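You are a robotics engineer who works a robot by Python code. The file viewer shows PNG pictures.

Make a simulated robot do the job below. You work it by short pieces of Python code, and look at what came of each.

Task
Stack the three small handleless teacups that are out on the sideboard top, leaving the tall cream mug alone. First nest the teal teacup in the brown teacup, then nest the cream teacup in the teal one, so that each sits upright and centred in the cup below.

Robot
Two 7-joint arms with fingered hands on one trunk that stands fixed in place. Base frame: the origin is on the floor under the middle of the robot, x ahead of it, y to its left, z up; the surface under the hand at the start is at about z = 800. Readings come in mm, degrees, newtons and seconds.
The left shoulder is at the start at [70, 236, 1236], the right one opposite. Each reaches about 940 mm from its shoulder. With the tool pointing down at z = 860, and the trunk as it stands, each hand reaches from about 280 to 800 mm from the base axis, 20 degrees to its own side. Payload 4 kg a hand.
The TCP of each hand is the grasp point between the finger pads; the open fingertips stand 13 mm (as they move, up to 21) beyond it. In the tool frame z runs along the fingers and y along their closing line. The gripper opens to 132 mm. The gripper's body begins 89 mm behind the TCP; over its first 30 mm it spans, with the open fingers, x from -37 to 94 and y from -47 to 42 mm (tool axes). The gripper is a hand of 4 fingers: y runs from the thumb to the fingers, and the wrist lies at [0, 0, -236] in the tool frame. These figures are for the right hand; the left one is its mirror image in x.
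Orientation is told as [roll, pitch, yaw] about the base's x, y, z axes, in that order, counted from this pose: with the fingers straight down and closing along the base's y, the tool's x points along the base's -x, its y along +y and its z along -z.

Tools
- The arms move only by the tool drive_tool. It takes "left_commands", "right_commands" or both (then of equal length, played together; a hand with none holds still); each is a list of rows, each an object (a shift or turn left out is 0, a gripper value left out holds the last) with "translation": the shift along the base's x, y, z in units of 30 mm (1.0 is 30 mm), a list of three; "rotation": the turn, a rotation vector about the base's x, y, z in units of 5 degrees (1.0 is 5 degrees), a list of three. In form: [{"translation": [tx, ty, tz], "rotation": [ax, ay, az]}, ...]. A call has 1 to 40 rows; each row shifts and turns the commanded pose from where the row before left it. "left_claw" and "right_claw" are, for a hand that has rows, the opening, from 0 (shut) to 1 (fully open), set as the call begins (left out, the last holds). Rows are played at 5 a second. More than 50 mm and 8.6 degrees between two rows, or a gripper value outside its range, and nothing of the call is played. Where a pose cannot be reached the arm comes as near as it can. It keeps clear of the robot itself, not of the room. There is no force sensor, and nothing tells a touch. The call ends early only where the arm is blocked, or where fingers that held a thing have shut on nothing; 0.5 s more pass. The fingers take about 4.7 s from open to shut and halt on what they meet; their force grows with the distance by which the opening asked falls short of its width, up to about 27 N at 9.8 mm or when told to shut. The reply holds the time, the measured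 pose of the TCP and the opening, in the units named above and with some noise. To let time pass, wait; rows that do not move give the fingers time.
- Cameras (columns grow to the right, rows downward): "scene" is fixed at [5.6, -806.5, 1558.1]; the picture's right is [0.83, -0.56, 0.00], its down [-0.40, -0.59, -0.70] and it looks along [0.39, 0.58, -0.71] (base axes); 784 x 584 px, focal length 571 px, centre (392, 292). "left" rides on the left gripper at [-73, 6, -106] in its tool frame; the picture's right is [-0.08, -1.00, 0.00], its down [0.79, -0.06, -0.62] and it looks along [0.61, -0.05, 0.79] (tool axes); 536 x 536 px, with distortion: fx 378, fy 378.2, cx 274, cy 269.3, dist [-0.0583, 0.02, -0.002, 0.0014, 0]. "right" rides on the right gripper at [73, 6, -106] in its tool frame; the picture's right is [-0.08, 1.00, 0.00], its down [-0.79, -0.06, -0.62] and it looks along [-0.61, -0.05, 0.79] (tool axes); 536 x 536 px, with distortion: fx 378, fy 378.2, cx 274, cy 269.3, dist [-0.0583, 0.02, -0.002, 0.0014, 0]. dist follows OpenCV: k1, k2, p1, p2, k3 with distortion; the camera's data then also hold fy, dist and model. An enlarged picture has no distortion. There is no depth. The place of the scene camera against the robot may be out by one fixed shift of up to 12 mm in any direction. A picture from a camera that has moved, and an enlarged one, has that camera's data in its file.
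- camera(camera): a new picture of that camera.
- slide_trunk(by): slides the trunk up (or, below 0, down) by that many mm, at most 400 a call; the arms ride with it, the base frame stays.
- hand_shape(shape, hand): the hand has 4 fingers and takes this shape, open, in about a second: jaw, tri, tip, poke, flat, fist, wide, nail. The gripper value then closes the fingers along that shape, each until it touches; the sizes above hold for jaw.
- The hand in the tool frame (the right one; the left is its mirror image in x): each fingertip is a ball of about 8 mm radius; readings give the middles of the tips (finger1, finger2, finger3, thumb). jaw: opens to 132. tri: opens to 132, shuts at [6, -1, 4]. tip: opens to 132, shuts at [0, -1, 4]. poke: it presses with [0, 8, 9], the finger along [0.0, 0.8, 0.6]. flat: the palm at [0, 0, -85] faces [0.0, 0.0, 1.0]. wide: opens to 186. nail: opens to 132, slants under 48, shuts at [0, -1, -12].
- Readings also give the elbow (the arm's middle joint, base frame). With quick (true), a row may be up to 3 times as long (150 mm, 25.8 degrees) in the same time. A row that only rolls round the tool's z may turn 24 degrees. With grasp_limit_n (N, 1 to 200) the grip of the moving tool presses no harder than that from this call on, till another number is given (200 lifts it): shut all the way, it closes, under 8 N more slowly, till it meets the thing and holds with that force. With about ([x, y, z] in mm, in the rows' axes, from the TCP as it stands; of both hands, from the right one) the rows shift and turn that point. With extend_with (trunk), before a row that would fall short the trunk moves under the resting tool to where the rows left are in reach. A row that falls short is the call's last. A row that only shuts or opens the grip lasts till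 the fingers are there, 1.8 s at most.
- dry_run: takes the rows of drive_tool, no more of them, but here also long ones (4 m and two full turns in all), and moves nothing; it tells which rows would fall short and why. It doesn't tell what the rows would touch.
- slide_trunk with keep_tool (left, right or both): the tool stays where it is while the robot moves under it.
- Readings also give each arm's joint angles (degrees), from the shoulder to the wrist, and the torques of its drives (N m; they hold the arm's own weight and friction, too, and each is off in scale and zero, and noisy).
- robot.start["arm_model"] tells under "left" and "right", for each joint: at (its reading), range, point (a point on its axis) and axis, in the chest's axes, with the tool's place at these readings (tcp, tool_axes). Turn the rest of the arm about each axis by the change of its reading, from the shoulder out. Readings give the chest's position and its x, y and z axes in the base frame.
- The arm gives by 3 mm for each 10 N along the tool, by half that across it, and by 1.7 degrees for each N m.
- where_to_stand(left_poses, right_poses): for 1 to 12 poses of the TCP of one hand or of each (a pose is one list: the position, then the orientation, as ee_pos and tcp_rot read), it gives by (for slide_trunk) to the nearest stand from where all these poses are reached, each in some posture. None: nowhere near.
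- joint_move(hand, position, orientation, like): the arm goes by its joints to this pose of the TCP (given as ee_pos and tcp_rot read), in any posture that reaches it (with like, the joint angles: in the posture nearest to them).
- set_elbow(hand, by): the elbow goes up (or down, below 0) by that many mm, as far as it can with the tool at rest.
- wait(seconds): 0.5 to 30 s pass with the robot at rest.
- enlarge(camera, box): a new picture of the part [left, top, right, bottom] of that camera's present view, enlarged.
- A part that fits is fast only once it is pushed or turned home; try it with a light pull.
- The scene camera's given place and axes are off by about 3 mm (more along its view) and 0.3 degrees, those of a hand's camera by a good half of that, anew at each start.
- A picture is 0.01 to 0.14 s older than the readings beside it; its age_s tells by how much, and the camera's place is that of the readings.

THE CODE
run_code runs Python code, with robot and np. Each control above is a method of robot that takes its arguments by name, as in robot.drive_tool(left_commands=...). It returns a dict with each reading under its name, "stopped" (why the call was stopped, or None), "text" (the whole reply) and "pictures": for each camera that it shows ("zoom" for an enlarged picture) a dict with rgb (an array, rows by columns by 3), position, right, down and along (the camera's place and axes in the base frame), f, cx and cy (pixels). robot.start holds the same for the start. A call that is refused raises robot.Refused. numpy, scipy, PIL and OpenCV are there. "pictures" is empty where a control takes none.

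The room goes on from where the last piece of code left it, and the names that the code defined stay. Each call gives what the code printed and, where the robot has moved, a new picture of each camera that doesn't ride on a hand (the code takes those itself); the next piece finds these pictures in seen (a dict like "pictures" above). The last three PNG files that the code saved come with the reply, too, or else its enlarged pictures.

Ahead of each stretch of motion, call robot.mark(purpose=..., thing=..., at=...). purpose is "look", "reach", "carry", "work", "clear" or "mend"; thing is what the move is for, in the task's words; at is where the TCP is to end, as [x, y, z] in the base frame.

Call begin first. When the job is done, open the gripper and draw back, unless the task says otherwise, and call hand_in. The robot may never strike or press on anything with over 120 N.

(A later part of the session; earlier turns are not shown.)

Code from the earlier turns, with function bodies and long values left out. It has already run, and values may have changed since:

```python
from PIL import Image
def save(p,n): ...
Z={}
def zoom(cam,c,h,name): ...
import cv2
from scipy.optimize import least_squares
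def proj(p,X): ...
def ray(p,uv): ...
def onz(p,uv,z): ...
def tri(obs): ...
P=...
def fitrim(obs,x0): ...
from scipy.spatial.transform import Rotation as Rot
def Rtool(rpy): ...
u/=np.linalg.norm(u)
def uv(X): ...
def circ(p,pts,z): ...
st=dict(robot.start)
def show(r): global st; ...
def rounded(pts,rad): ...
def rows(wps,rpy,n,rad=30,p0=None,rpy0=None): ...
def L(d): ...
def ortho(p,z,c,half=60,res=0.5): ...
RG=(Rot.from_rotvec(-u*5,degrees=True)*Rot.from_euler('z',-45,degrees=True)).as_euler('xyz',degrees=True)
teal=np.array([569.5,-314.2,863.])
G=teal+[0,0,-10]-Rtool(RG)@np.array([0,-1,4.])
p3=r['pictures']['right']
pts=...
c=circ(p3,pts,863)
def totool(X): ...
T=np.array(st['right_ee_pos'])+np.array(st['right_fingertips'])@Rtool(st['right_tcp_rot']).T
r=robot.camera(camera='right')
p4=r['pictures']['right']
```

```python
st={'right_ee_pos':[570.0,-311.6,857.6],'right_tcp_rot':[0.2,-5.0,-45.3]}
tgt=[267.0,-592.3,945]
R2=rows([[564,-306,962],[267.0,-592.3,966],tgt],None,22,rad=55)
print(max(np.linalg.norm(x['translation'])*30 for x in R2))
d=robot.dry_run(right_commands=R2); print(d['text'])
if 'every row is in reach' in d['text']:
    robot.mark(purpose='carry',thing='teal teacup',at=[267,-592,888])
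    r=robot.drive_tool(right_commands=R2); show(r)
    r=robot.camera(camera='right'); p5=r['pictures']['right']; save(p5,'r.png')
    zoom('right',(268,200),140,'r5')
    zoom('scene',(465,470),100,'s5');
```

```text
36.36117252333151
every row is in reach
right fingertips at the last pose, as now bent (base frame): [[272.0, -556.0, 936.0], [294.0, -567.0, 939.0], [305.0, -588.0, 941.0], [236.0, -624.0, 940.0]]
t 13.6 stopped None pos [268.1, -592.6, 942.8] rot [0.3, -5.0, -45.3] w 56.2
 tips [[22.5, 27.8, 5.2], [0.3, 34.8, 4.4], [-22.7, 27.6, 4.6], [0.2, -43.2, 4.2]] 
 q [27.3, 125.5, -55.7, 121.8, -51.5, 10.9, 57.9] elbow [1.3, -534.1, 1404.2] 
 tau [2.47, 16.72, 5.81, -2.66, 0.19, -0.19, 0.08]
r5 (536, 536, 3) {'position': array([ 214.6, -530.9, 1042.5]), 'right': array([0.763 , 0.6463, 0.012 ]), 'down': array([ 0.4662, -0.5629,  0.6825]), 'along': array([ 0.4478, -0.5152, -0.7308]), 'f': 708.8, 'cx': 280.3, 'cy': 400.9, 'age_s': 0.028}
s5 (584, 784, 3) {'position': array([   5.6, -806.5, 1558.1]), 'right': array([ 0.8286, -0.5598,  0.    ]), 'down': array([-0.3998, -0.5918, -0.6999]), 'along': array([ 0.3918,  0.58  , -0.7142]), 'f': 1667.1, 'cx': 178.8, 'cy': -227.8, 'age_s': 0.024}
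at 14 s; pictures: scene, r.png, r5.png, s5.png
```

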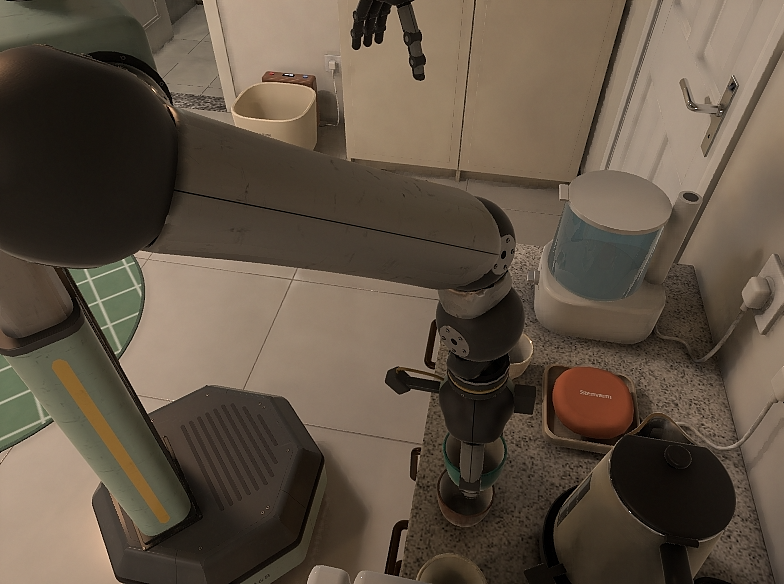

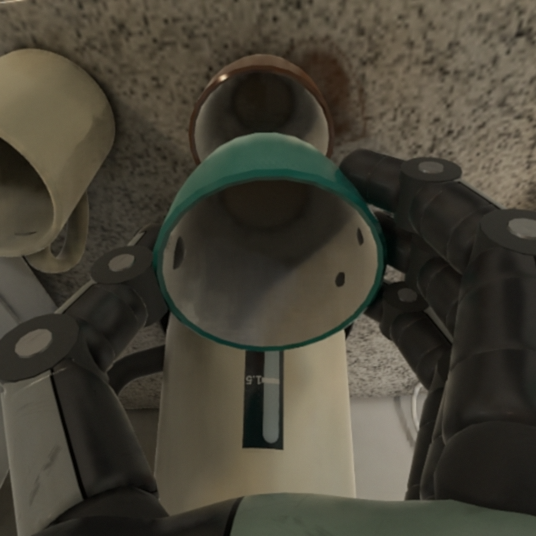

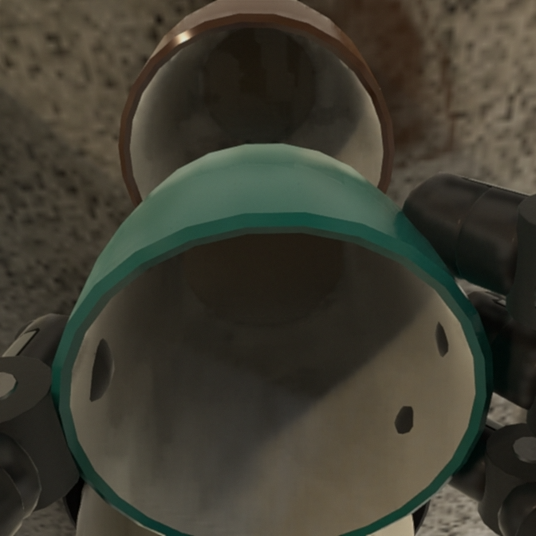

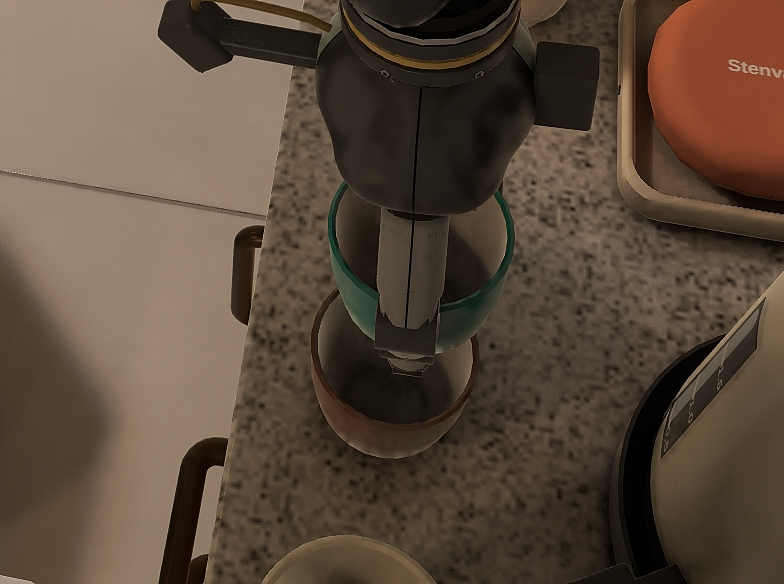

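```python
from scipy.ndimage import map_coordinates, gaussian_filter
def circ3(x,r,n=72):
    Rm=Rot.from_rotvec([x[3],x[4],0],degrees=True).as_matrix(); a=np.linspace(0,2*np.pi,n,endpoint=False)
    return x[:3]+r*np.c_[np.cos(a),np.sin(a),0*a]@Rm.T
def res3(x,p,pts,r):
    nrm=Rot.from_rotvec([x[3],x[4],0],degrees=True).apply([0,0,1.]); d=ray(p,pts)
    Q=p['position']+d*(((x[:3]-p['position'])@nrm)/(d@nrm))[:,None]
    return np.linalg.norm(Q-x[:3],axis=1)-r
def fit3(p,pts,x0,r=35.9):
    s=least_squares(res3,np.array(x0,float),args=(p,pts,r),loss='soft_l1',f_scale=0.3); return s.x,np.std(s.fun)
def draw(p,circles,name):
    im=p['rgb'].copy()
    for X,col in circles:
        for q in proj(p,X): cv2.circle(im,(int(round(q[0])),int(round(q[1]))),1,col,-1)
    Image.fromarray(im).save(name)
def teal_inner(p,c):
    a=gaussian_filter(p['rgb'].astype(float),(0.7,0.7,0)); g=(a[...,1]-a[...,0])/(a[...,1]+a[...,0]+1); out=[]
    for th in np.linspace(0,2*np.pi,72,endpoint=False):
        rr=np.arange(20,300,0.5); xs=c[0]+rr*np.cos(th); ys=c[1]+rr*np.sin(th)
        val=map_coordinates(g,[ys,xs],order=1); i=np.where(val>0.15)[0]
        if len(i): out.append((xs[i[0]],ys[i[0]]))
    return np.array(out)
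print('before',fit3(p3,teal_inner(p3,(268,250)),[569,-313,863,0,0],32.9))
print('gripped',fit3(p4,teal_inner(p4,(268,250)),[569,-313,863,0,0],32.9))
print('now',fit3(p5,teal_inner(p5,(268,260)),[267,-593,950,0,0],32.9))
z6=zoom('right',(268,205),160,'r6')
xt,e=fit3(z6,teal_inner(z6,(268,360)),[267,-593,950,0,0],32.9); print(xt,e)
bp=[(131,203),(121,170),(118,140),(125,103),(143,68),(170,38),(205,20),(245,14),(285,16),(325,32),(360,62),(383,100),(394,140),(391,180)]
for z in [860,863,866]: print(z,circ(Z['r5'],bp,z))
cb=circ(Z['r5'],bp,863)
draw(z6,[(circ3(xt,35.9),(255,0,0)),(circ3(np.array([cb[0],cb[1],863,0,0]),35.9),(0,255,0))],'a.png')
```

```text
before (array([ 5.68971199e+02, -3.12769444e+02,  8.63143521e+02,  1.18521822e-01,
        1.23771363e-01]), np.float64(0.09828383751558566))
gripped (array([ 5.69312003e+02, -3.12393307e+02,  8.63447162e+02, -2.99984590e-02,
        6.42159558e-01]), np.float64(0.10528778893705847))
now (array([ 2.66410693e+02, -5.92233826e+02,  9.60136828e+02, -3.93275139e+00,
       -6.91752684e-01]), np.float64(0.13262548116381226))
r6 (536, 536, 3) {'position': array([ 214.6, -530.9, 1042.5]), 'right': array([0.763 , 0.6463, 0.012 ]), 'down': array([ 0.4662, -0.5629,  0.6825]), 'along': array([ 0.4478, -0.5152, -0.7308]), 'f': 618.1, 'cx': 279.0, 'cy': 376.0, 'age_s': 0.028}
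[ 266.64707512 -592.43069089  959.61716086   -4.44010158   -1.08542916] 0.18910868870373296
860 [ 265.26932466 -597.28114908   36.74663292]
863 [ 264.43640425 -596.18995211   36.14257868]
866 [ 263.60348385 -595.09875514   35.53852444]
at 14 s; pictures: r6.png, a.png
```

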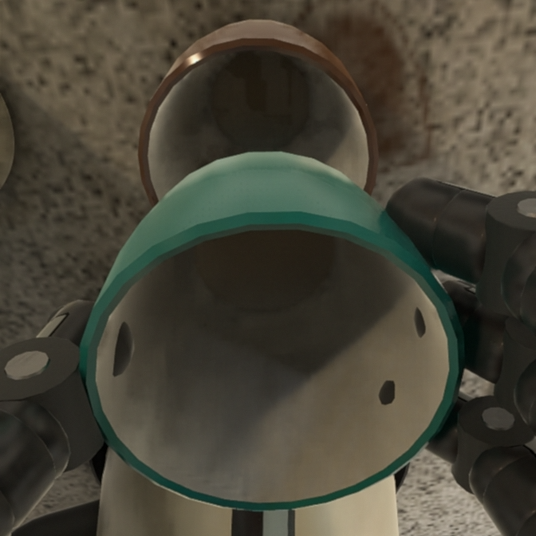

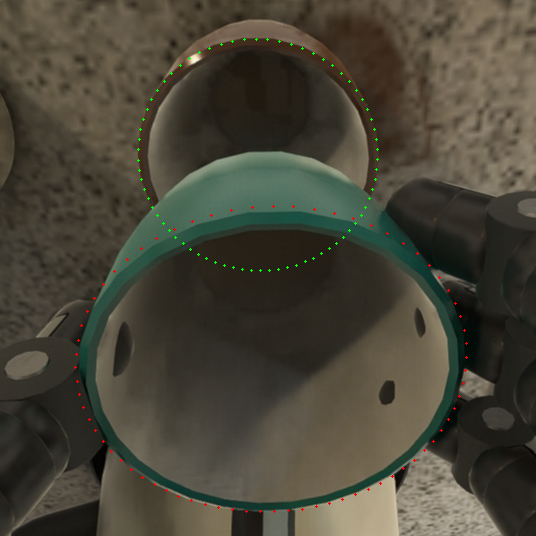

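```python
cs=circ(Z['s_brown'],P['s_brown'],880); print(cs)
brown=np.array([264.3,-595.8,863.5])
off=brown-np.array([cs[0],cs[1],880]); print(off)
s5=dict(Z['s5']); s5['position']=s5['position']+off
tp=[(345,183),(332,206),(328,230),(334,258),(352,282),(376,298),(445,310),(472,299),(498,276),(512,252),(515,228),(510,207),(500,190)]
for z in [950,955,960,965]: print(z,circ(s5,tp,z))
print(fit3(s5,tp,[266,-592,958,0,0]))
op=[(81,360),(88,318),(108,282),(140,252),(183,227),(230,214),(280,211),(330,219),(375,240),(420,274),(448,312),(463,355),(459,400),(435,445),(395,479),(345,501),(275,511),(205,502),(150,478),(108,440),(87,400)]
print(fit3(z6,op,xt), fit3(p3,pts,[569,-313,863,0,0]))
draw(s5,[(circ3(xt,35.9),(255,0,0)),(circ3(np.r_[brown,0,0],35.9),(0,255,0))],'a.png')
Rc=Rot.from_rotvec([xt[3],xt[4],0],degrees=True)
T=np.array(st['right_ee_pos'])+np.array(st['right_fingertips'])@Rtool(st['right_tcp_rot']).T
print(Rc.inv().apply(T-xt[:3]))
```

```text
[ 261.81952251 -591.44788644   35.8988572 ]
[  2.48047749  -4.35211356 -16.5       ]
950 [ 271.84609069 -589.94145792   36.08535808]
955 [ 269.61683433 -591.80851891   35.78037703]
960 [ 267.38757796 -593.67557989   35.47539597]
965 [ 265.1583216  -595.54264087   35.17041492]
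(array([ 269.09192405, -592.34598279,  955.01421633,   -7.91556621,
         -2.86218374]), np.float64(0.27788372262730765))
(array([ 267.51282035, -594.18704466,  958.28009495,   -2.46121854,
         -4.0732939 ]), np.float64(0.2568817151747696)) (array([ 5.69586840e+02, -3.13533784e+02,  8.61860103e+02, -1.48215649e-01,
       -4.75240250e-01]), np.float64(0.22917438933429932))
[[  5.34994362  36.76552809 -21.13566388]
 [ 25.86797646  25.85138054 -19.59562752]
 [ 36.89792698   4.42219104 -19.69576999]
 [-29.52566696 -28.95742261 -22.99994336]]
at 14 s; pictures: a.png
```

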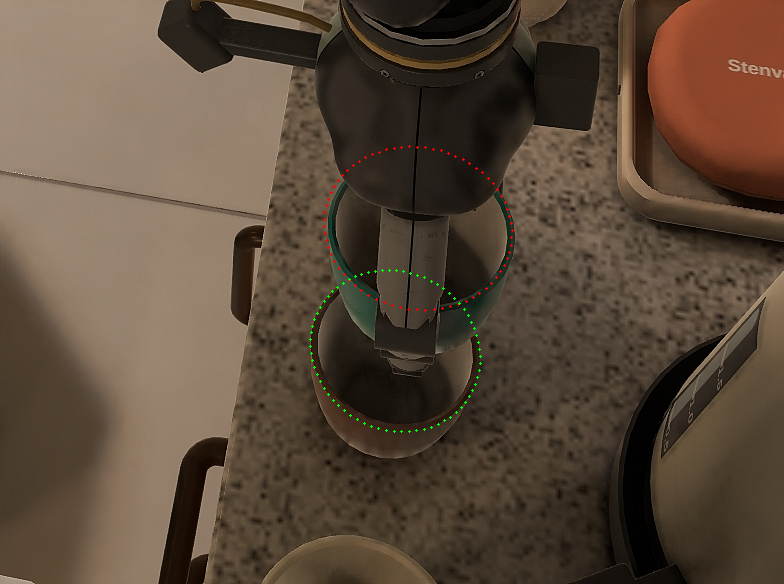

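```python
def place_pose(xc,goal):
    Rc=Rot.from_rotvec([xc[3],xc[4],0],degrees=True).inv()
    p=np.array(goal)+Rc.apply(np.array(st['right_ee_pos'])-xc[:3])
    return p,(Rc*Rot.from_euler('xyz',st['right_tcp_rot'],degrees=True)).as_euler('xyz',degrees=True)
pp,rr=place_pose(np.array([266.8,-592.8,959.3,-4,-1.8]),brown+[0,0,33]); print(pp,rr)
robot.mark(purpose='carry',thing='teal teacup',at=pp.tolist())
r=robot.drive_tool(right_commands=rows([pp+[0,0,30],pp],rr,9,rad=15)); show(r)
z7=zoom('right',(268,225),170,'r7')
xt,e=fit3(z7,teal_inner(z7,(268,330)),[264,-596,897,0,0],32.9); print(xt,e)
s7=zoom('scene',(465,490),60,'s7')
```

```text
[ 265.08172141 -594.4482698   880.02147649] [  1.83300921  -0.88939193 -45.37880916]
t 15.7 stopped None pos [264.2, -595.5, 881.3] rot [1.6, -1.1, -45.3] w 56.2
 tips [[22.5, 27.8, 5.2], [0.3, 34.8, 4.4], [-22.7, 27.6, 4.6], [0.2, -43.2, 4.2]] 
 q [24.6, 117.8, -60.6, 115.7, -48.1, 9.6, 54.8] elbow [25.8, -555.2, 1368.5] 
 tau [3.33, 17.72, 5.67, -2.39, 0.18, -0.17, 0.08]
r7 (536, 536, 3) {'position': array([ 214.2, -539.8,  985.2]), 'right': array([0.7633, 0.6453, 0.0311]), 'down': array([ 0.487 , -0.6064,  0.6286]), 'along': array([ 0.4245, -0.4646, -0.7771]), 'f': 581.7, 'cx': 278.3, 'cy': 337.9, 'age_s': 0.037}
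[ 2.63315549e+02 -5.95583622e+02  8.97312773e+02  2.61437867e-01
  7.73108013e-01] 0.18254613159663907
s7 (584, 784, 3) {'position': array([   5.6, -806.5, 1558.1]), 'right': array([ 0.8286, -0.5598,  0.    ]), 'down': array([-0.3998, -0.5918, -0.6999]), 'along': array([ 0.3918,  0.58  , -0.7142]), 'f': 2778.4, 'cx': 36.7, 'cy': -671.6, 'age_s': 0.033}
at 16 s; pictures: scene, r7.png, s7.png
```

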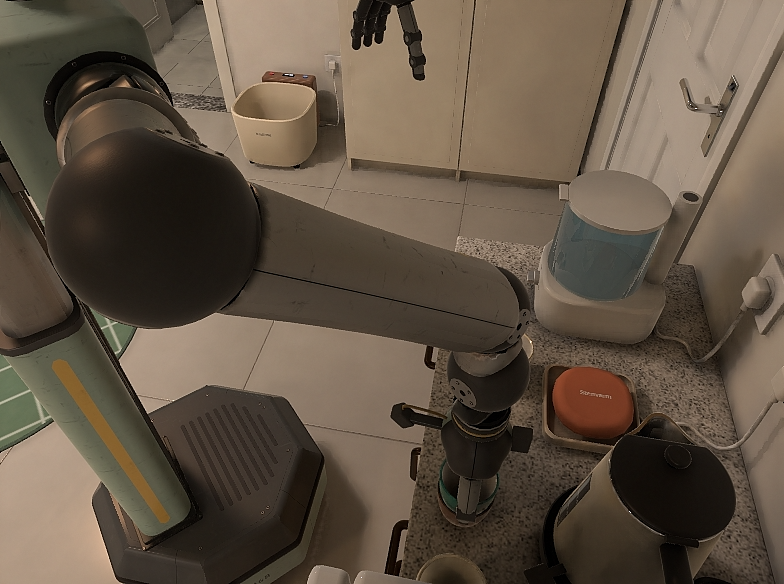

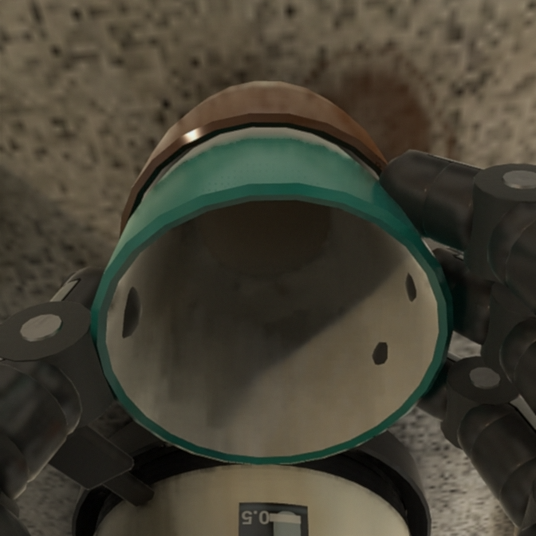

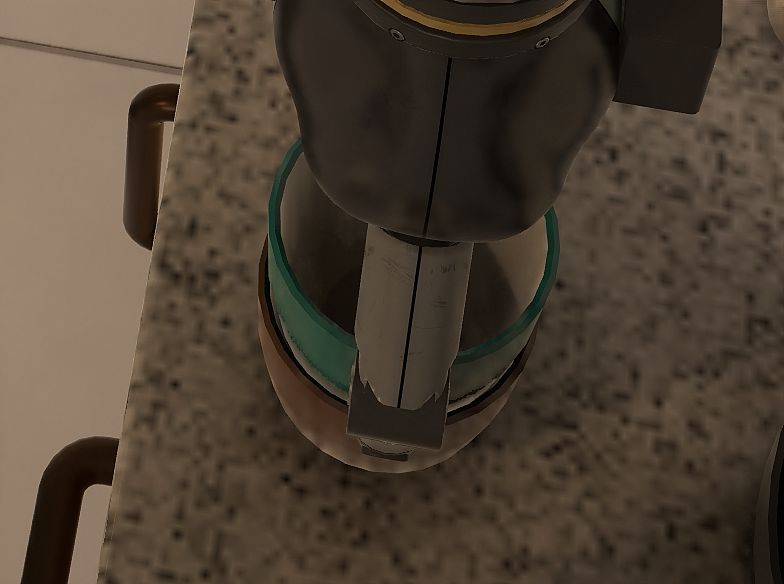

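```python
robot.mark(purpose='carry',thing='teal teacup',at=[264.5,-595.5,878.3])
r=robot.drive_tool(right_commands=[L([0.3,0,-2]),L([0.2,0,-1])]); show(r)
robot.mark(purpose='clear',thing='teal teacup',at=[264.5,-595.5,878.3])
r=robot.drive_tool(right_commands=[{}],right_claw=0.72); show(r)
z8=zoom('right',(268,225),170,'r8')
xt,e=fit3(z8,teal_inner(z8,(268,310)),[264,-596,892,0,0],32.9); print(xt,e)
s8=zoom('scene',(465,490),60,'s8')
```

```text
t 16.2 stopped None pos [265.6, -594.7, 879.2] rot [1.6, -1.2, -45.3] w 56.2
 tips [[22.5, 27.8, 5.2], [0.3, 34.8, 4.4], [-22.7, 27.6, 4.6], [0.2, -43.2, 4.2]] 
 q [24.5, 117.5, -60.7, 115.6, -47.9, 9.2, 54.8] elbow [28.0, -555.6, 1366.2] 
 tau [3.12, 17.6, 5.74, -2.17, 0.11, -0.17, 0.12]
t 18.1 stopped None pos [265.7, -594.6, 879.2] rot [1.6, -1.1, -45.3] w 95.8
 tips [[22.9, 54.9, 6.7], [-0.1, 55.5, 4.8], [-22.5, 55.2, 6.7], [-0.2, -58.5, 3.9]] 
 q [24.5, 117.5, -60.7, 115.6, -48.0, 9.2, 54.9] elbow [26.9, -557.5, 1362.3] 
 tau [3.25, 17.48, 5.36, -2.15, 0.09, 0.0, 0.08]
r8 (536, 536, 3) {'position': array([ 215.9, -539.8,  981.7]), 'right': array([0.762 , 0.6469, 0.0299]), 'down': array([ 0.4884, -0.6044,  0.6294]), 'along': array([ 0.4253, -0.465 , -0.7765]), 'f': 581.7, 'cx': 278.3, 'cy': 337.9, 'age_s': 0.023}
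[ 2.64861765e+02 -5.96062584e+02  8.92767947e+02  2.45182125e-01
 -8.16865081e-02] 0.19205438474214995
s8 (584, 784, 3) {'position': array([   5.6, -806.5, 1558.1]), 'right': array([ 0.8286, -0.5598,  0.    ]), 'down': array([-0.3998, -0.5918, -0.6999]), 'along': array([ 0.3918,  0.58  , -0.7142]), 'f': 2778.4, 'cx': 36.7, 'cy': -671.6, 'age_s': 0.019}
at 18 s; pictures: scene, r8.png, s8.png
```

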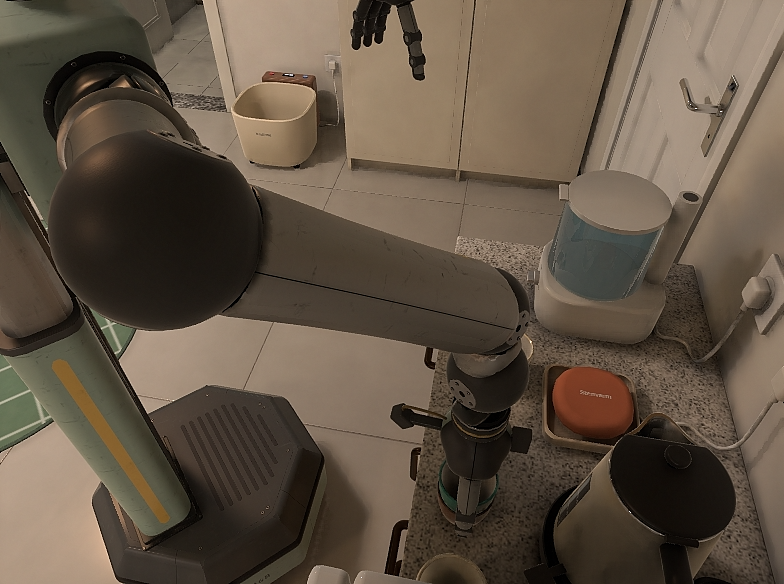

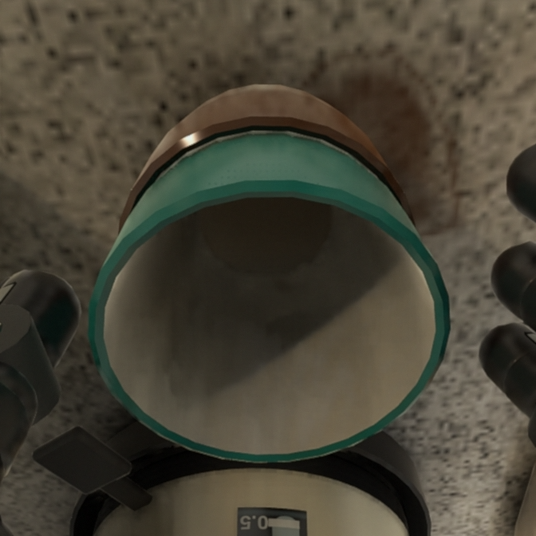

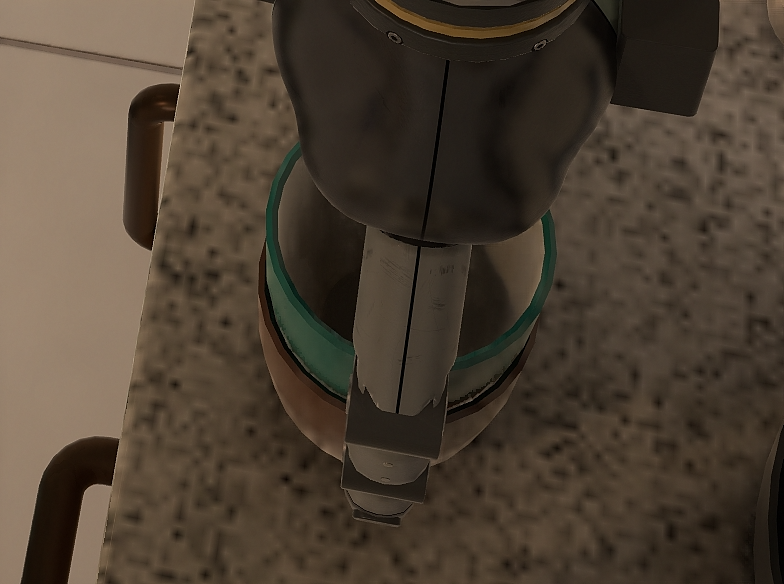

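```python
teal_top=xt[:3].copy()
cream=np.array([466.5,-454.8,863.]); RG2=[0,0,-45]
G2=cream+[0,0,-8.5]-Rtool(RG2)@np.array([0,-1.3,4.3]); print(G2)
p0=np.array(st['right_ee_pos'])
R3=rows([[p0[0],p0[1],952],[G2[0],G2[1],935],G2],RG2,20,rad=35)
print(max(np.linalg.norm(x['translation'])*30 for x in R3))
d=robot.dry_run(right_commands=R3); print(d['text'])
if 'every row is in reach' in d['text']:
    robot.mark(purpose='reach',thing='cream teacup',at=G2.tolist())
    r=robot.drive_tool(right_commands=R3,right_claw=0.76); show(r)
    z9=zoom('right',(268,225),170,'r9')
    draw(z9,[(circ3(np.r_[cream,0,0],35.9),(255,0,0))],'a.png')
    s9=zoom('scene',(465,490),60,'s9')
```

```text
[ 467.41923882 -453.88076118  858.8       ]
28.86832430303634
every row is in reach
right fingertips at the last pose, as now bent (base frame): [[489.0, -398.0, 851.0], [506.0, -415.0, 853.0], [522.0, -431.0, 852.0], [426.0, -494.0, 853.0]]
t 22.6 stopped None pos [466.5, -452.3, 858.3] rot [0.2, -0.2, -45.0] w 99.0
 tips [[23.4, 56.5, 5.6], [-0.9, 58.1, 4.8], [-23.4, 57.6, 5.8], [0.8, -59.0, 4.1]] 
 q [-50.0, 123.0, 18.9, 104.5, -50.4, 11.2, 83.5] elbow [242.0, -523.1, 1339.7] 
 tau [13.76, 9.0, 5.51, -2.86, 0.15, 0.04, 0.01]
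r9 (536, 536, 3) {'position': array([ 420. , -396.7,  962.4]), 'right': array([0.759 , 0.6512, 0.0024]), 'down': array([ 0.5111, -0.5981,  0.6174]), 'along': array([ 0.4034, -0.4673, -0.7867]), 'f': 581.7, 'cx': 278.3, 'cy': 337.9, 'age_s': 0.045}
s9 (584, 784, 3) {'position': array([   5.6, -806.5, 1558.1]), 'right': array([ 0.8286, -0.5598,  0.    ]), 'down': array([-0.3998, -0.5918, -0.6999]), 'along': array([ 0.3918,  0.58  , -0.7142]), 'f': 2778.4, 'cx': 36.7, 'cy': -671.6, 'age_s': 0.041}
at 23 s; pictures: scene, r9.png, a.png, s9.png
```

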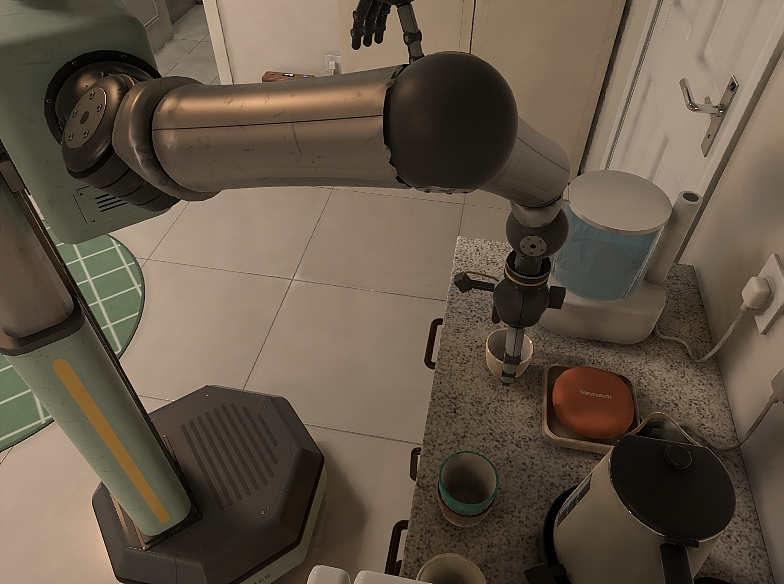

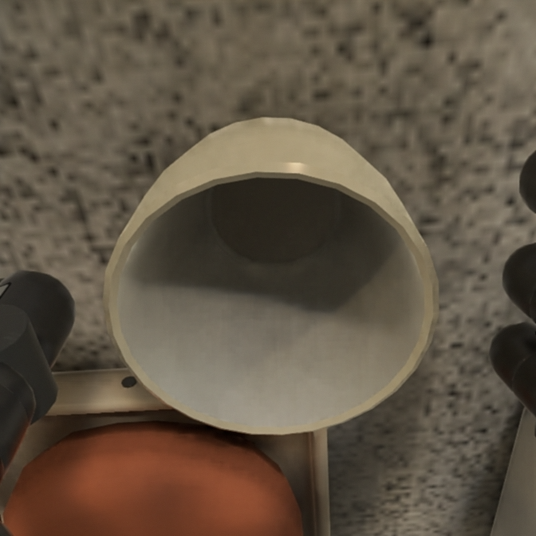

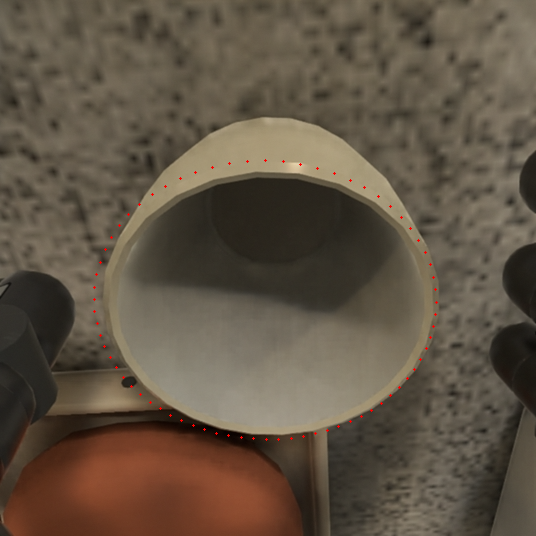

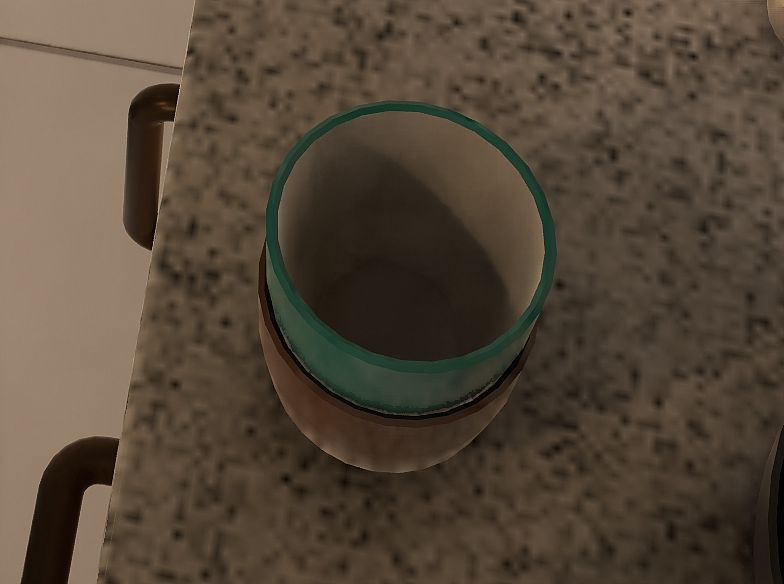

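```python
ip9=[(119,303),(124,262),(148,222),(182,198),(222,182),(262,177),(300,178),(338,188),(372,208),(402,237),(420,275),(424,315),(411,354),(384,387),(347,412),(305,425),(260,427),(215,418),(172,398),(140,366),(123,335)]
xc,e=fit3(z9,ip9,np.r_[cream,0,0],32.9); print(xc,e,totool(xc[:3]))
t=totool(xc[:3])
if abs(t[0])<3 and abs(t[1]+1.3)<3:
    robot.mark(purpose='reach',thing='cream teacup',at=G2.tolist())
    r=robot.drive_tool(right_commands=[{}],right_claw=0.0,grasp_limit_n=8); show(r)
    z10=zoom('right',(268,225),170,'r10')
```

```text
[ 4.67873310e+02 -4.54635165e+02  8.60889580e+02 -1.79290210e-01
 -7.46347938e-01] 0.1539978352823137 [-2.63131156 -0.6711228  -2.58276887]
t 25.8 stopped None pos [466.3, -452.8, 857.8] rot [0.2, -0.1, -45.0] w 58.8
 tips [[23.8, 29.0, 5.7], [0.4, 37.4, 5.2], [-23.2, 30.2, 5.1], [0.1, -44.3, 4.0]] 
 q [-50.1, 123.0, 18.9, 104.5, -50.4, 11.2, 83.4] elbow [242.0, -523.1, 1339.7] 
 tau [13.92, 9.48, 5.83, -2.62, 0.11, 0.01, 0.11]
r10 (536, 536, 3) {'position': array([ 419.9, -397.1,  961.9]), 'right': array([0.7591, 0.651 , 0.0025]), 'down': array([ 0.5111, -0.5984,  0.617 ]), 'along': array([ 0.4031, -0.4671, -0.787 ]), 'f': 581.7, 'cx': 278.3, 'cy': 337.9, 'age_s': 0.032}
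at 26 s; pictures: scene, r10.png
```

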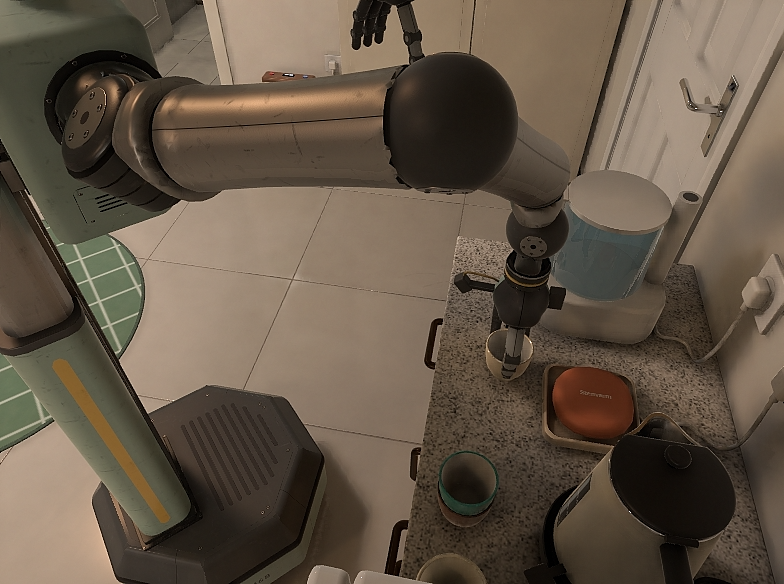

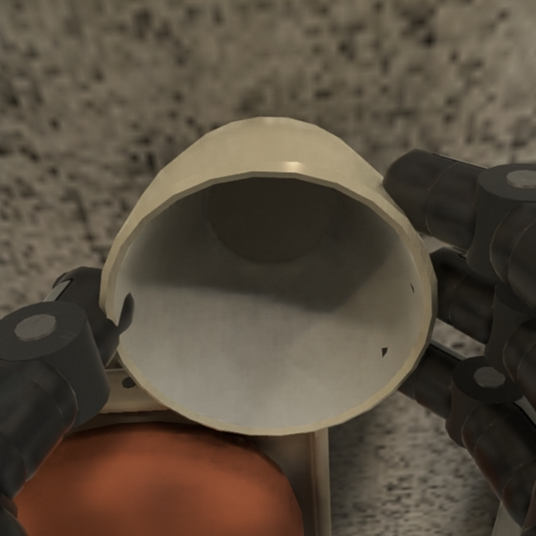

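```python
p0=np.array(st['right_ee_pos'])
R4=rows([[p0[0],p0[1],982],[264.5,-594.0,992],[264.5,-594.0,970]],None,18,rad=55)
print(max(np.linalg.norm(x['translation'])*30 for x in R4))
d=robot.dry_run(right_commands=R4); print(d['text'])
if 'every row is in reach' in d['text']:
    robot.mark(purpose='carry',thing='cream teacup',at=[264.5,-594,912])
    r=robot.drive_tool(right_commands=R4); show(r)
    z11=zoom('right',(268,205),160,'r11')
    s11=zoom('scene',(465,470),80,'s11')
```

```text
31.69409140743071
every row is in reach
right fingertips at the last pose, as now bent (base frame): [[269.0, -558.0, 964.0], [291.0, -569.0, 965.0], [302.0, -590.0, 965.0], [233.0, -627.0, 965.0]]
t 29.7 stopped None pos [265.3, -595.1, 969.0] rot [0.0, 0.0, -44.9] w 58.7
 tips [[23.8, 29.0, 5.7], [0.0, 35.9, 5.2], [-23.6, 29.8, 5.0], [0.1, -44.3, 4.0]] 
 q [26.6, 125.5, -50.6, 117.8, -58.6, 19.0, 55.2] elbow [5.6, -534.5, 1408.2] 
 tau [3.11, 17.0, 6.19, -3.23, 0.09, -0.09, 0.09]
r11 (536, 536, 3) {'position': array([ 217. , -538.6, 1074.3]), 'right': array([0.7589, 0.6511, 0.0026]), 'down': array([ 0.5111, -0.5981,  0.6173]), 'along': array([ 0.4035, -0.4671, -0.7868]), 'f': 618.1, 'cx': 279.0, 'cy': 376.0, 'age_s': 0.036}
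s11 (584, 784, 3) {'position': array([   5.6, -806.5, 1558.1]), 'right': array([ 0.8286, -0.5598,  0.    ]), 'down': array([-0.3998, -0.5918, -0.6999]), 'along': array([ 0.3918,  0.58  , -0.7142]), 'f': 2083.8, 'cx': 125.6, 'cy': -357.7, 'age_s': 0.032}
at 30 s; pictures: scene, r11.png, s11.png
```

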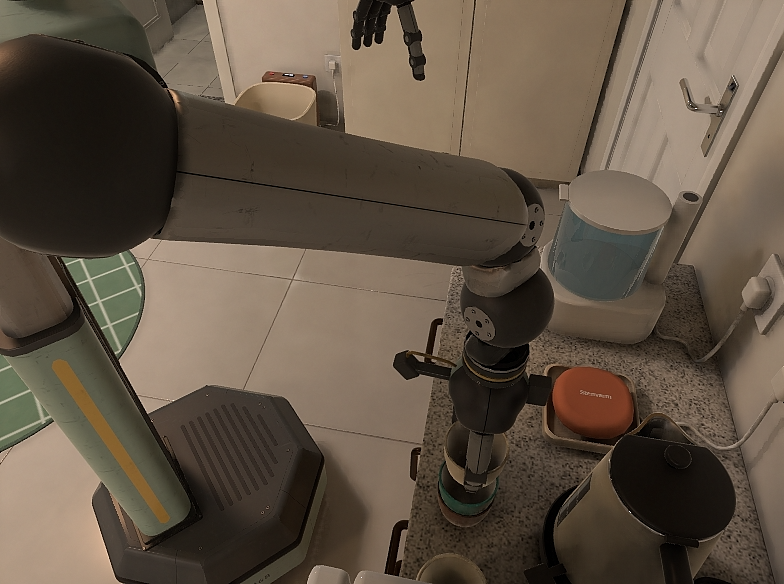

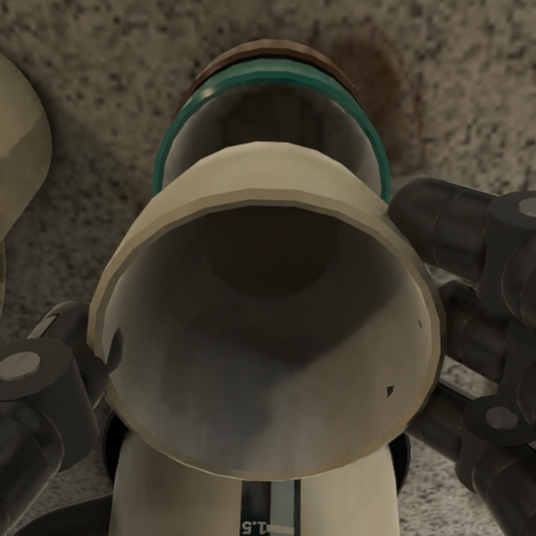

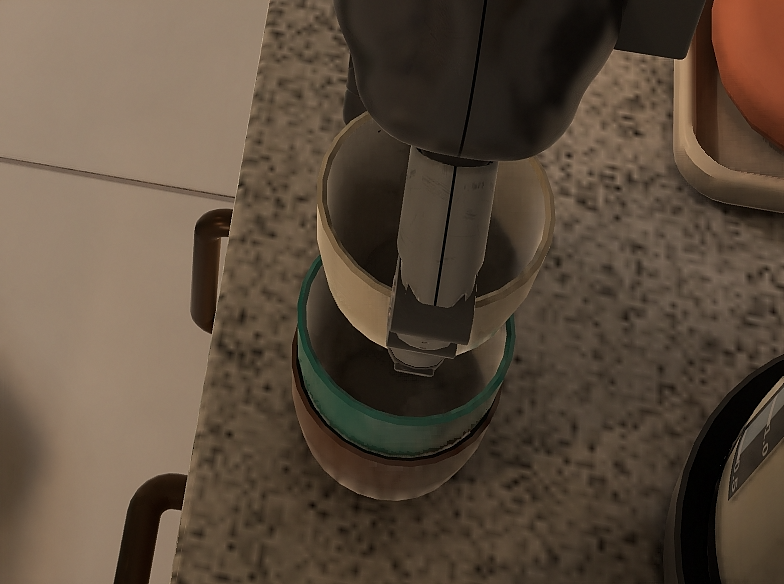

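```python
def cream_inner(p,x0):
    a=gaussian_filter(p['rgb'].astype(float),(0.8,0.8,0)); g=(a[...,0]-a[...,2])/(a[...,0]+a[...,2]+30); out=[]
    A=proj(p,circ3(x0,30.4)); Bq=proj(p,circ3(x0,35.0))
    for a_,b_ in zip(A,Bq):
        t=np.linspace(0,1,60); q=a_+(b_-a_)*t[:,None]; val=map_coordinates(g,[q[:,1],q[:,0]],order=1); gr=np.gradient(gaussian_filter(val,2)); out.append(q[np.argmax(gr)])
    return np.array(out)
ip=[(103,338),(110,295),(135,255),(170,228),(215,210),(260,204),(300,206),(340,217),(378,239),(408,270),(426,310),(429,352),(414,394),(385,427),(345,453),(300,467),(255,468),(205,459),(160,438),(125,405),(108,372)]
x0,e=fit3(z11,ip,[265,-596,973,0,0],32.9); print(x0,e)
q=cream_inner(z11,x0); xc,e=fit3(z11,q,x0,32.9); print(xc,e,totool(xc[:3]))
xb=np.array([467.9,-454.6,860.9,0,0]); print('baseline',fit3(z9,cream_inner(z9,xb),xb,32.9))
draw(z11,[(circ3(xc,32.9),(255,0,0)),(circ3(np.r_[teal_top,0,0],32.9),(255,255,0))],'a.png')
s=dict(s11); s['position']=s['position']+off
draw(s,[(circ3(xc,32.9),(255,0,0)),(circ3(np.r_[teal_top,0,0],32.9),(255,255,0))],'b.png')
```

```text
[ 2.63951516e+02 -5.96729778e+02  9.73106252e+02 -1.02092016e-01
  8.74433864e-01] 0.12626793191749985
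[ 2.63801244e+02 -5.96611971e+02  9.73960100e+02 -5.65932437e-02
  4.19343907e-02] 0.3930298388624176 [-0.00562898 -2.12891846 -4.96010039]
baseline (array([ 4.67880128e+02, -4.54720320e+02,  8.60983330e+02,  3.00713465e-01,
       -3.36674120e-02]), np.float64(0.23507353660764566))
at 30 s; pictures: a.png, b.png
```

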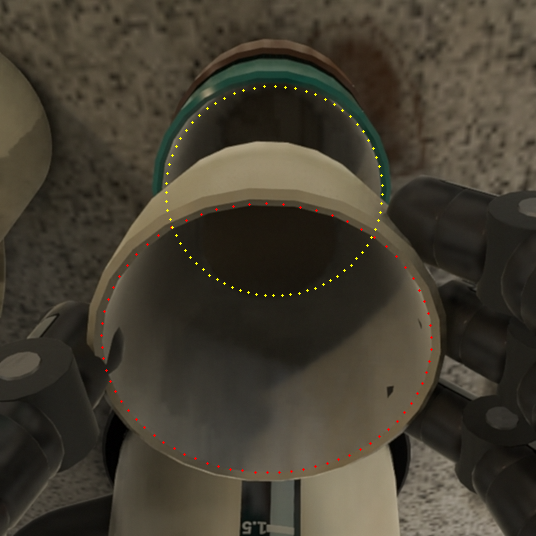

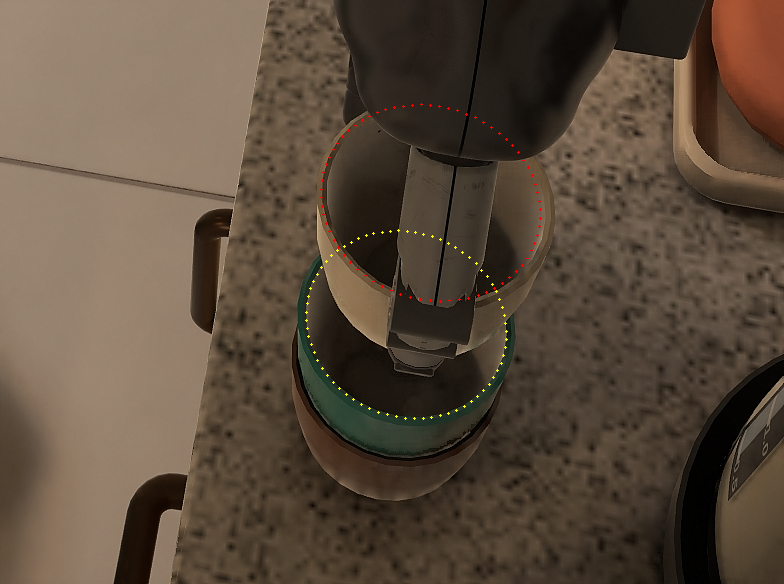

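```python
pp=np.array(st['right_ee_pos'])+[0.4,0.7,-51.5]
robot.mark(purpose='carry',thing='cream teacup',at=pp.tolist())
r=robot.drive_tool(right_commands=rows([pp],None,9)); show(r)
z12=zoom('right',(268,205),160,'r12')
x0=xc+np.r_[np.array(st['right_ee_pos'])-[265.3,-595.1,969.0],0,0]
for i in range(2): x0,e=fit3(z12,cream_inner(z12,x0),x0,32.9)
print(x0,e,totool(x0[:3]))
s12=zoom('scene',(465,480),60,'s12')
```

```text
t 31.8 stopped None pos [264.9, -594.3, 919.0] rot [0.1, -0.1, -45.1] w 58.7
 tips [[23.8, 29.0, 5.7], [0.0, 35.9, 5.2], [-23.6, 29.8, 5.0], [0.1, -44.3, 4.0]] 
 q [25.3, 120.3, -55.3, 116.6, -54.5, 13.1, 55.3] elbow [20.2, -548.9, 1383.6] 
 tau [3.24, 17.33, 5.72, -2.91, 0.12, -0.15, 0.1]
r12 (536, 536, 3) {'position': array([ 218.7, -538.6, 1023.7]), 'right': array([0.7594, 0.6506, 0.0033]), 'down': array([ 0.5102, -0.5986,  0.6177]), 'along': array([ 0.4038, -0.4675, -0.7864]), 'f': 618.1, 'cx': 279.0, 'cy': 376.0, 'age_s': 0.038}
[ 2.65483422e+02 -5.96617752e+02  9.23355826e+02 -1.29757602e-01
 -1.49947596e-01] 0.42958618572573204 [-2.061176   -1.21517656 -4.35436266]
s12 (584, 784, 3) {'position': array([   5.6, -806.5, 1558.1]), 'right': array([ 0.8286, -0.5598,  0.    ]), 'down': array([-0.3998, -0.5918, -0.6999]), 'along': array([ 0.3918,  0.58  , -0.7142]), 'f': 2778.4, 'cx': 36.7, 'cy': -622.9, 'age_s': 0.034}
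at 32 s; pictures: scene, r12.png, s12.png
```

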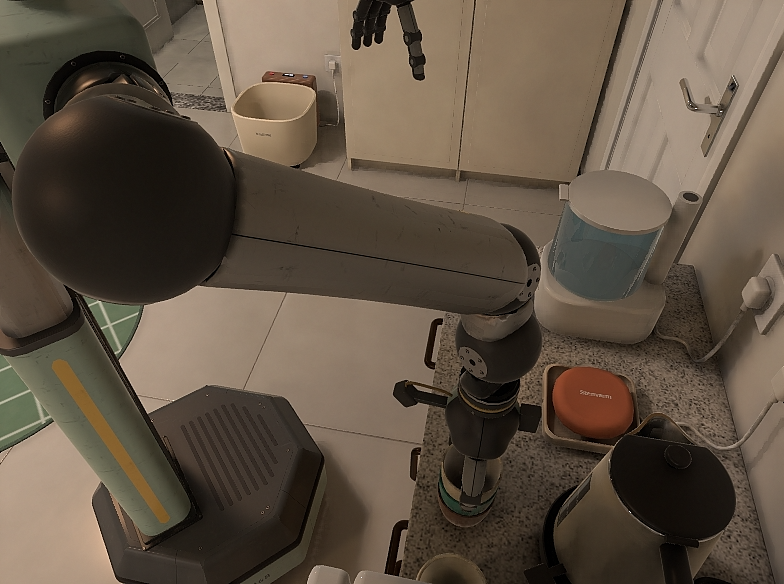

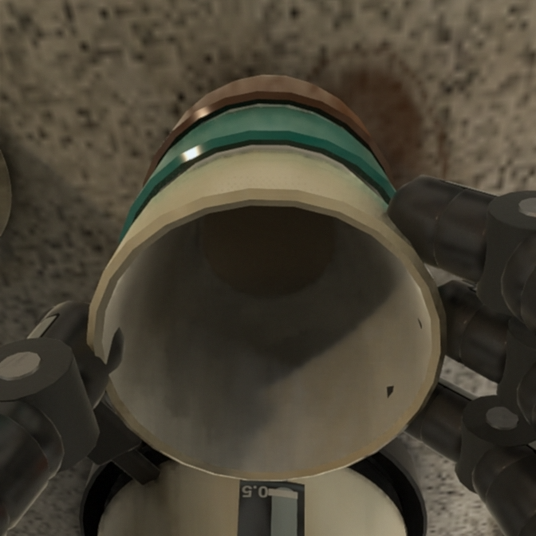

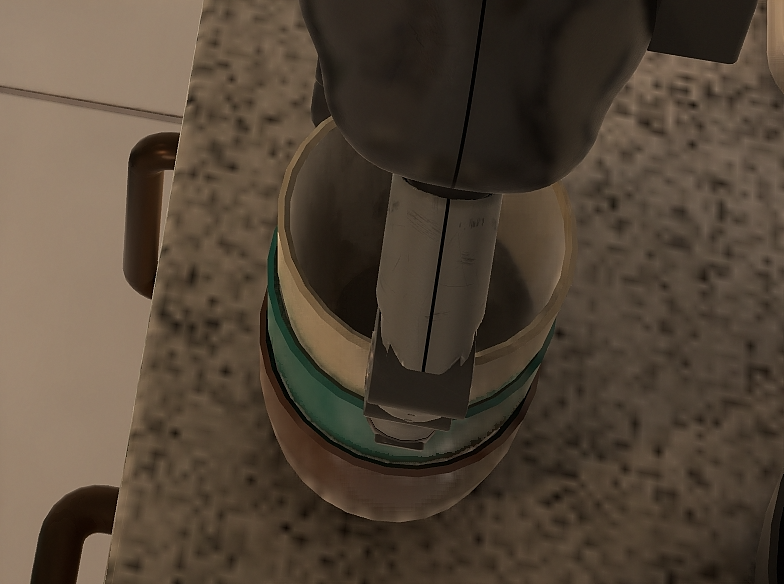

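```python
p0=np.array(st['right_ee_pos']); end=[290,-490,1060]
robot.mark(purpose='clear',thing='cream teacup',at=end)
r=robot.drive_tool(right_commands=[{}],right_claw=0.74); show(r)
z13=zoom('right',(268,205),160,'r13')
for i in range(3): x0,e=fit3(z13,cream_inner(z13,x0),x0,32.9)
print(x0,e)
if st['right_width']>90:
    r=robot.drive_tool(right_commands=rows([[p0[0],p0[1],1005],end],None,11,rad=40),right_claw=1.0); show(r)
    s14=zoom('scene',(467,480),60,'s14')
    r=robot.camera(camera='right'); p14=r['pictures']['right']; save(p14,'r.png')
```

```text
t 33.7 stopped None pos [264.9, -594.5, 919.5] rot [0.1, -0.2, -45.1] w 100.3
 tips [[23.0, 56.8, 5.8], [-0.1, 56.2, 6.2], [-23.2, 57.1, 5.5], [-0.9, -60.0, 4.2]] 
 q [25.4, 120.4, -55.3, 116.6, -54.6, 13.1, 55.3] elbow [20.2, -548.9, 1383.6] 
 tau [3.2, 16.61, 5.68, -2.74, 0.09, 0.0, 0.11]
r13 (536, 536, 3) {'position': array([ 218.7, -538.6, 1024.1]), 'right': array([0.7595, 0.6505, 0.0031]), 'down': array([ 0.5097, -0.5981,  0.6184]), 'along': array([ 0.4041, -0.4682, -0.7858]), 'f': 618.1, 'cx': 279.0, 'cy': 376.0, 'age_s': 0.04}
[ 264.26107522 -595.3987603   921.95611696   -3.54146241   -5.37407326] 1.1664636016558114
t 36.3 stopped None pos [291.0, -489.6, 1059.7] rot [0.1, -0.2, -45.1] w 131.9
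 tips [[23.4, 74.0, 4.3], [-0.3, 73.9, 5.1], [-23.5, 74.0, 4.9], [0.3, -75.2, 4.2]] 
 q [25.7, 130.4, -26.6, 131.5, -67.7, 29.1, 74.1] elbow [3.8, -508.6, 1439.7] 
 tau [3.39, 12.38, 5.11, -4.0, 0.04, 0.05, 0.07]
s14 (584, 784, 3) {'position': array([   5.6, -806.5, 1558.1]), 'right': array([ 0.8286, -0.5598,  0.    ]), 'down': array([-0.3998, -0.5918, -0.6999]), 'along': array([ 0.3918,  0.58  , -0.7142]), 'f': 2778.4, 'cx': 27.0, 'cy': -622.9, 'age_s': 0.039}
at 36 s; pictures: scene, r13.png, s14.png, r.png
```

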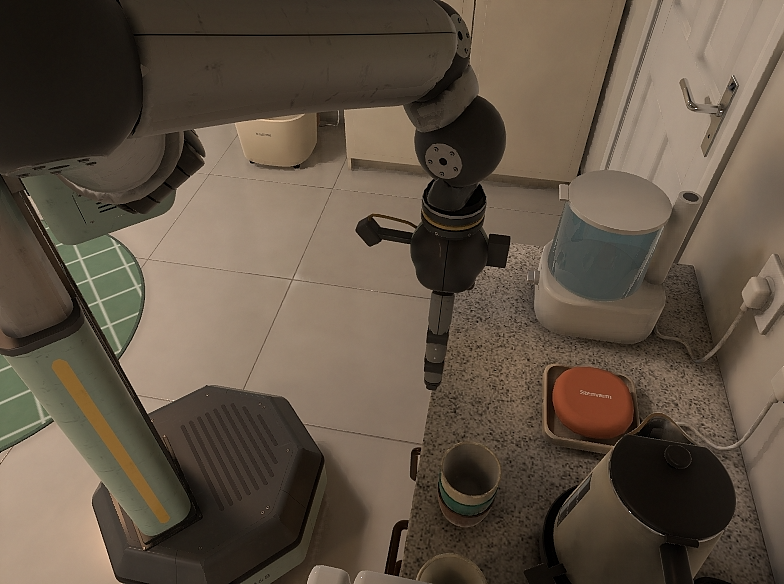

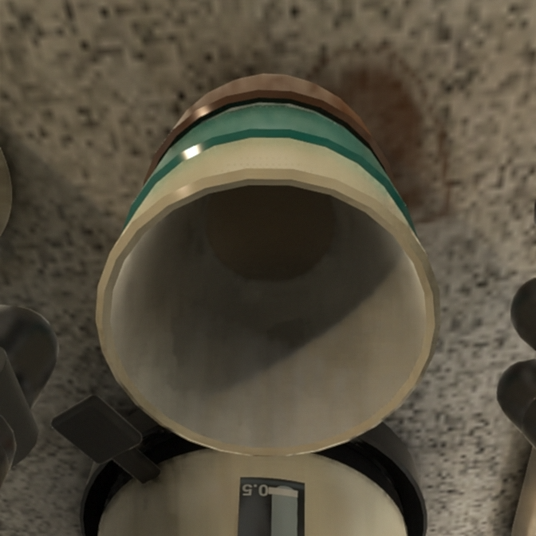

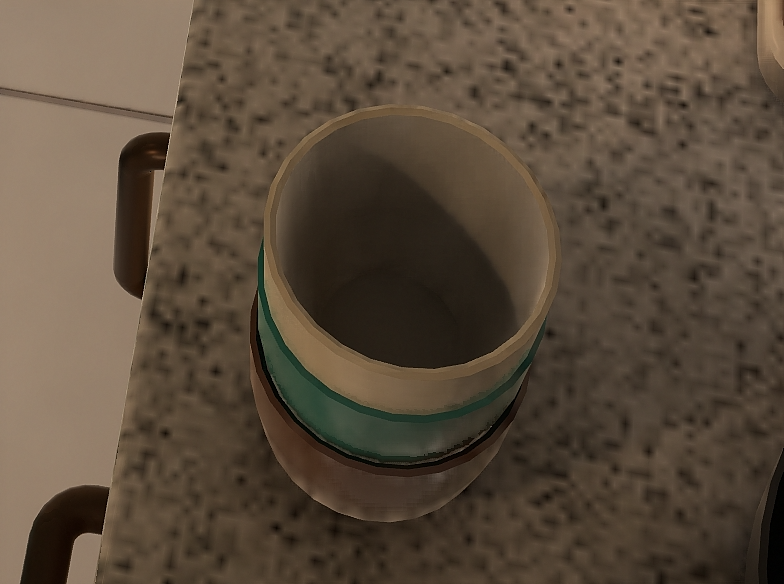

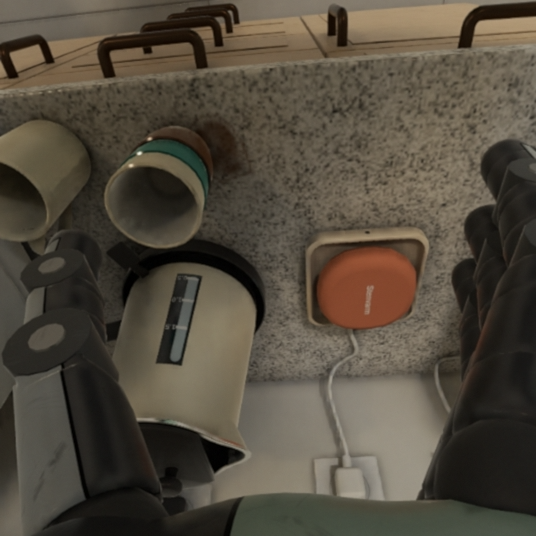

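```python
ip=[(111,312),(117,272),(141,234),(175,207),(218,189),(262,184),(300,186),(340,197),(376,218),(404,247),(421,285),(425,326),(411,367),(383,400),(345,426),(302,441),(258,443),(210,434),(166,412),(133,380),(116,347)]
x1,e=fit3(z13,ip,[265,-596,918,0,0],32.9); print(x1,e)
x2,e=fit3(z13,cream_inner(z13,x1),x1,32.9); print(x2,e)
s=dict(s14); s['position']=s['position']+off
print(fit3(s,[(263,225),(272,180),(302,139),(348,113),(398,105),(450,112),(500,139),(542,188),(560,245),(550,303),(516,350),(465,376),(420,380),(365,369),(308,332),(274,282)],x1))
z15=zoom('right',(160,188),80,'r15')
draw(z15,[(circ3(x1,32.9),(255,0,0)),(circ3(np.r_[teal_top,0,0],35.7),(255,255,0)),(circ3(np.r_[brown,0,0],35.7),(0,255,0))],'a.png')
r=robot.enlarge(camera='scene',box=[330,220,694,584]); save(r['pictures']['zoom'],'z.png')
```

```text
[ 2.65288874e+02 -5.95968960e+02  9.15693971e+02  4.22006832e-01
  1.18102943e+00] 0.1472190569281675
[ 2.65135837e+02 -5.96021021e+02  9.16390997e+02 -1.67720211e-01
 -4.44245909e-01] 0.45731342220420085
(array([ 2.65892293e+02, -5.95577415e+02,  9.14275922e+02,  7.98945722e-02,
       -2.20578608e-01]), np.float64(0.13244513889671414))
r15 (536, 536, 3) {'position': array([ 243.8, -433.1, 1163.7]), 'right': array([0.76  , 0.6498, 0.0014]), 'down': array([ 0.5098, -0.5976,  0.6189]), 'along': array([ 0.4029, -0.4696, -0.7855]), 'f': 1229.7, 'cx': 646.5, 'cy': 537.4, 'age_s': 0.043}
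at 36 s; pictures: r15.png, a.png, z.png
```

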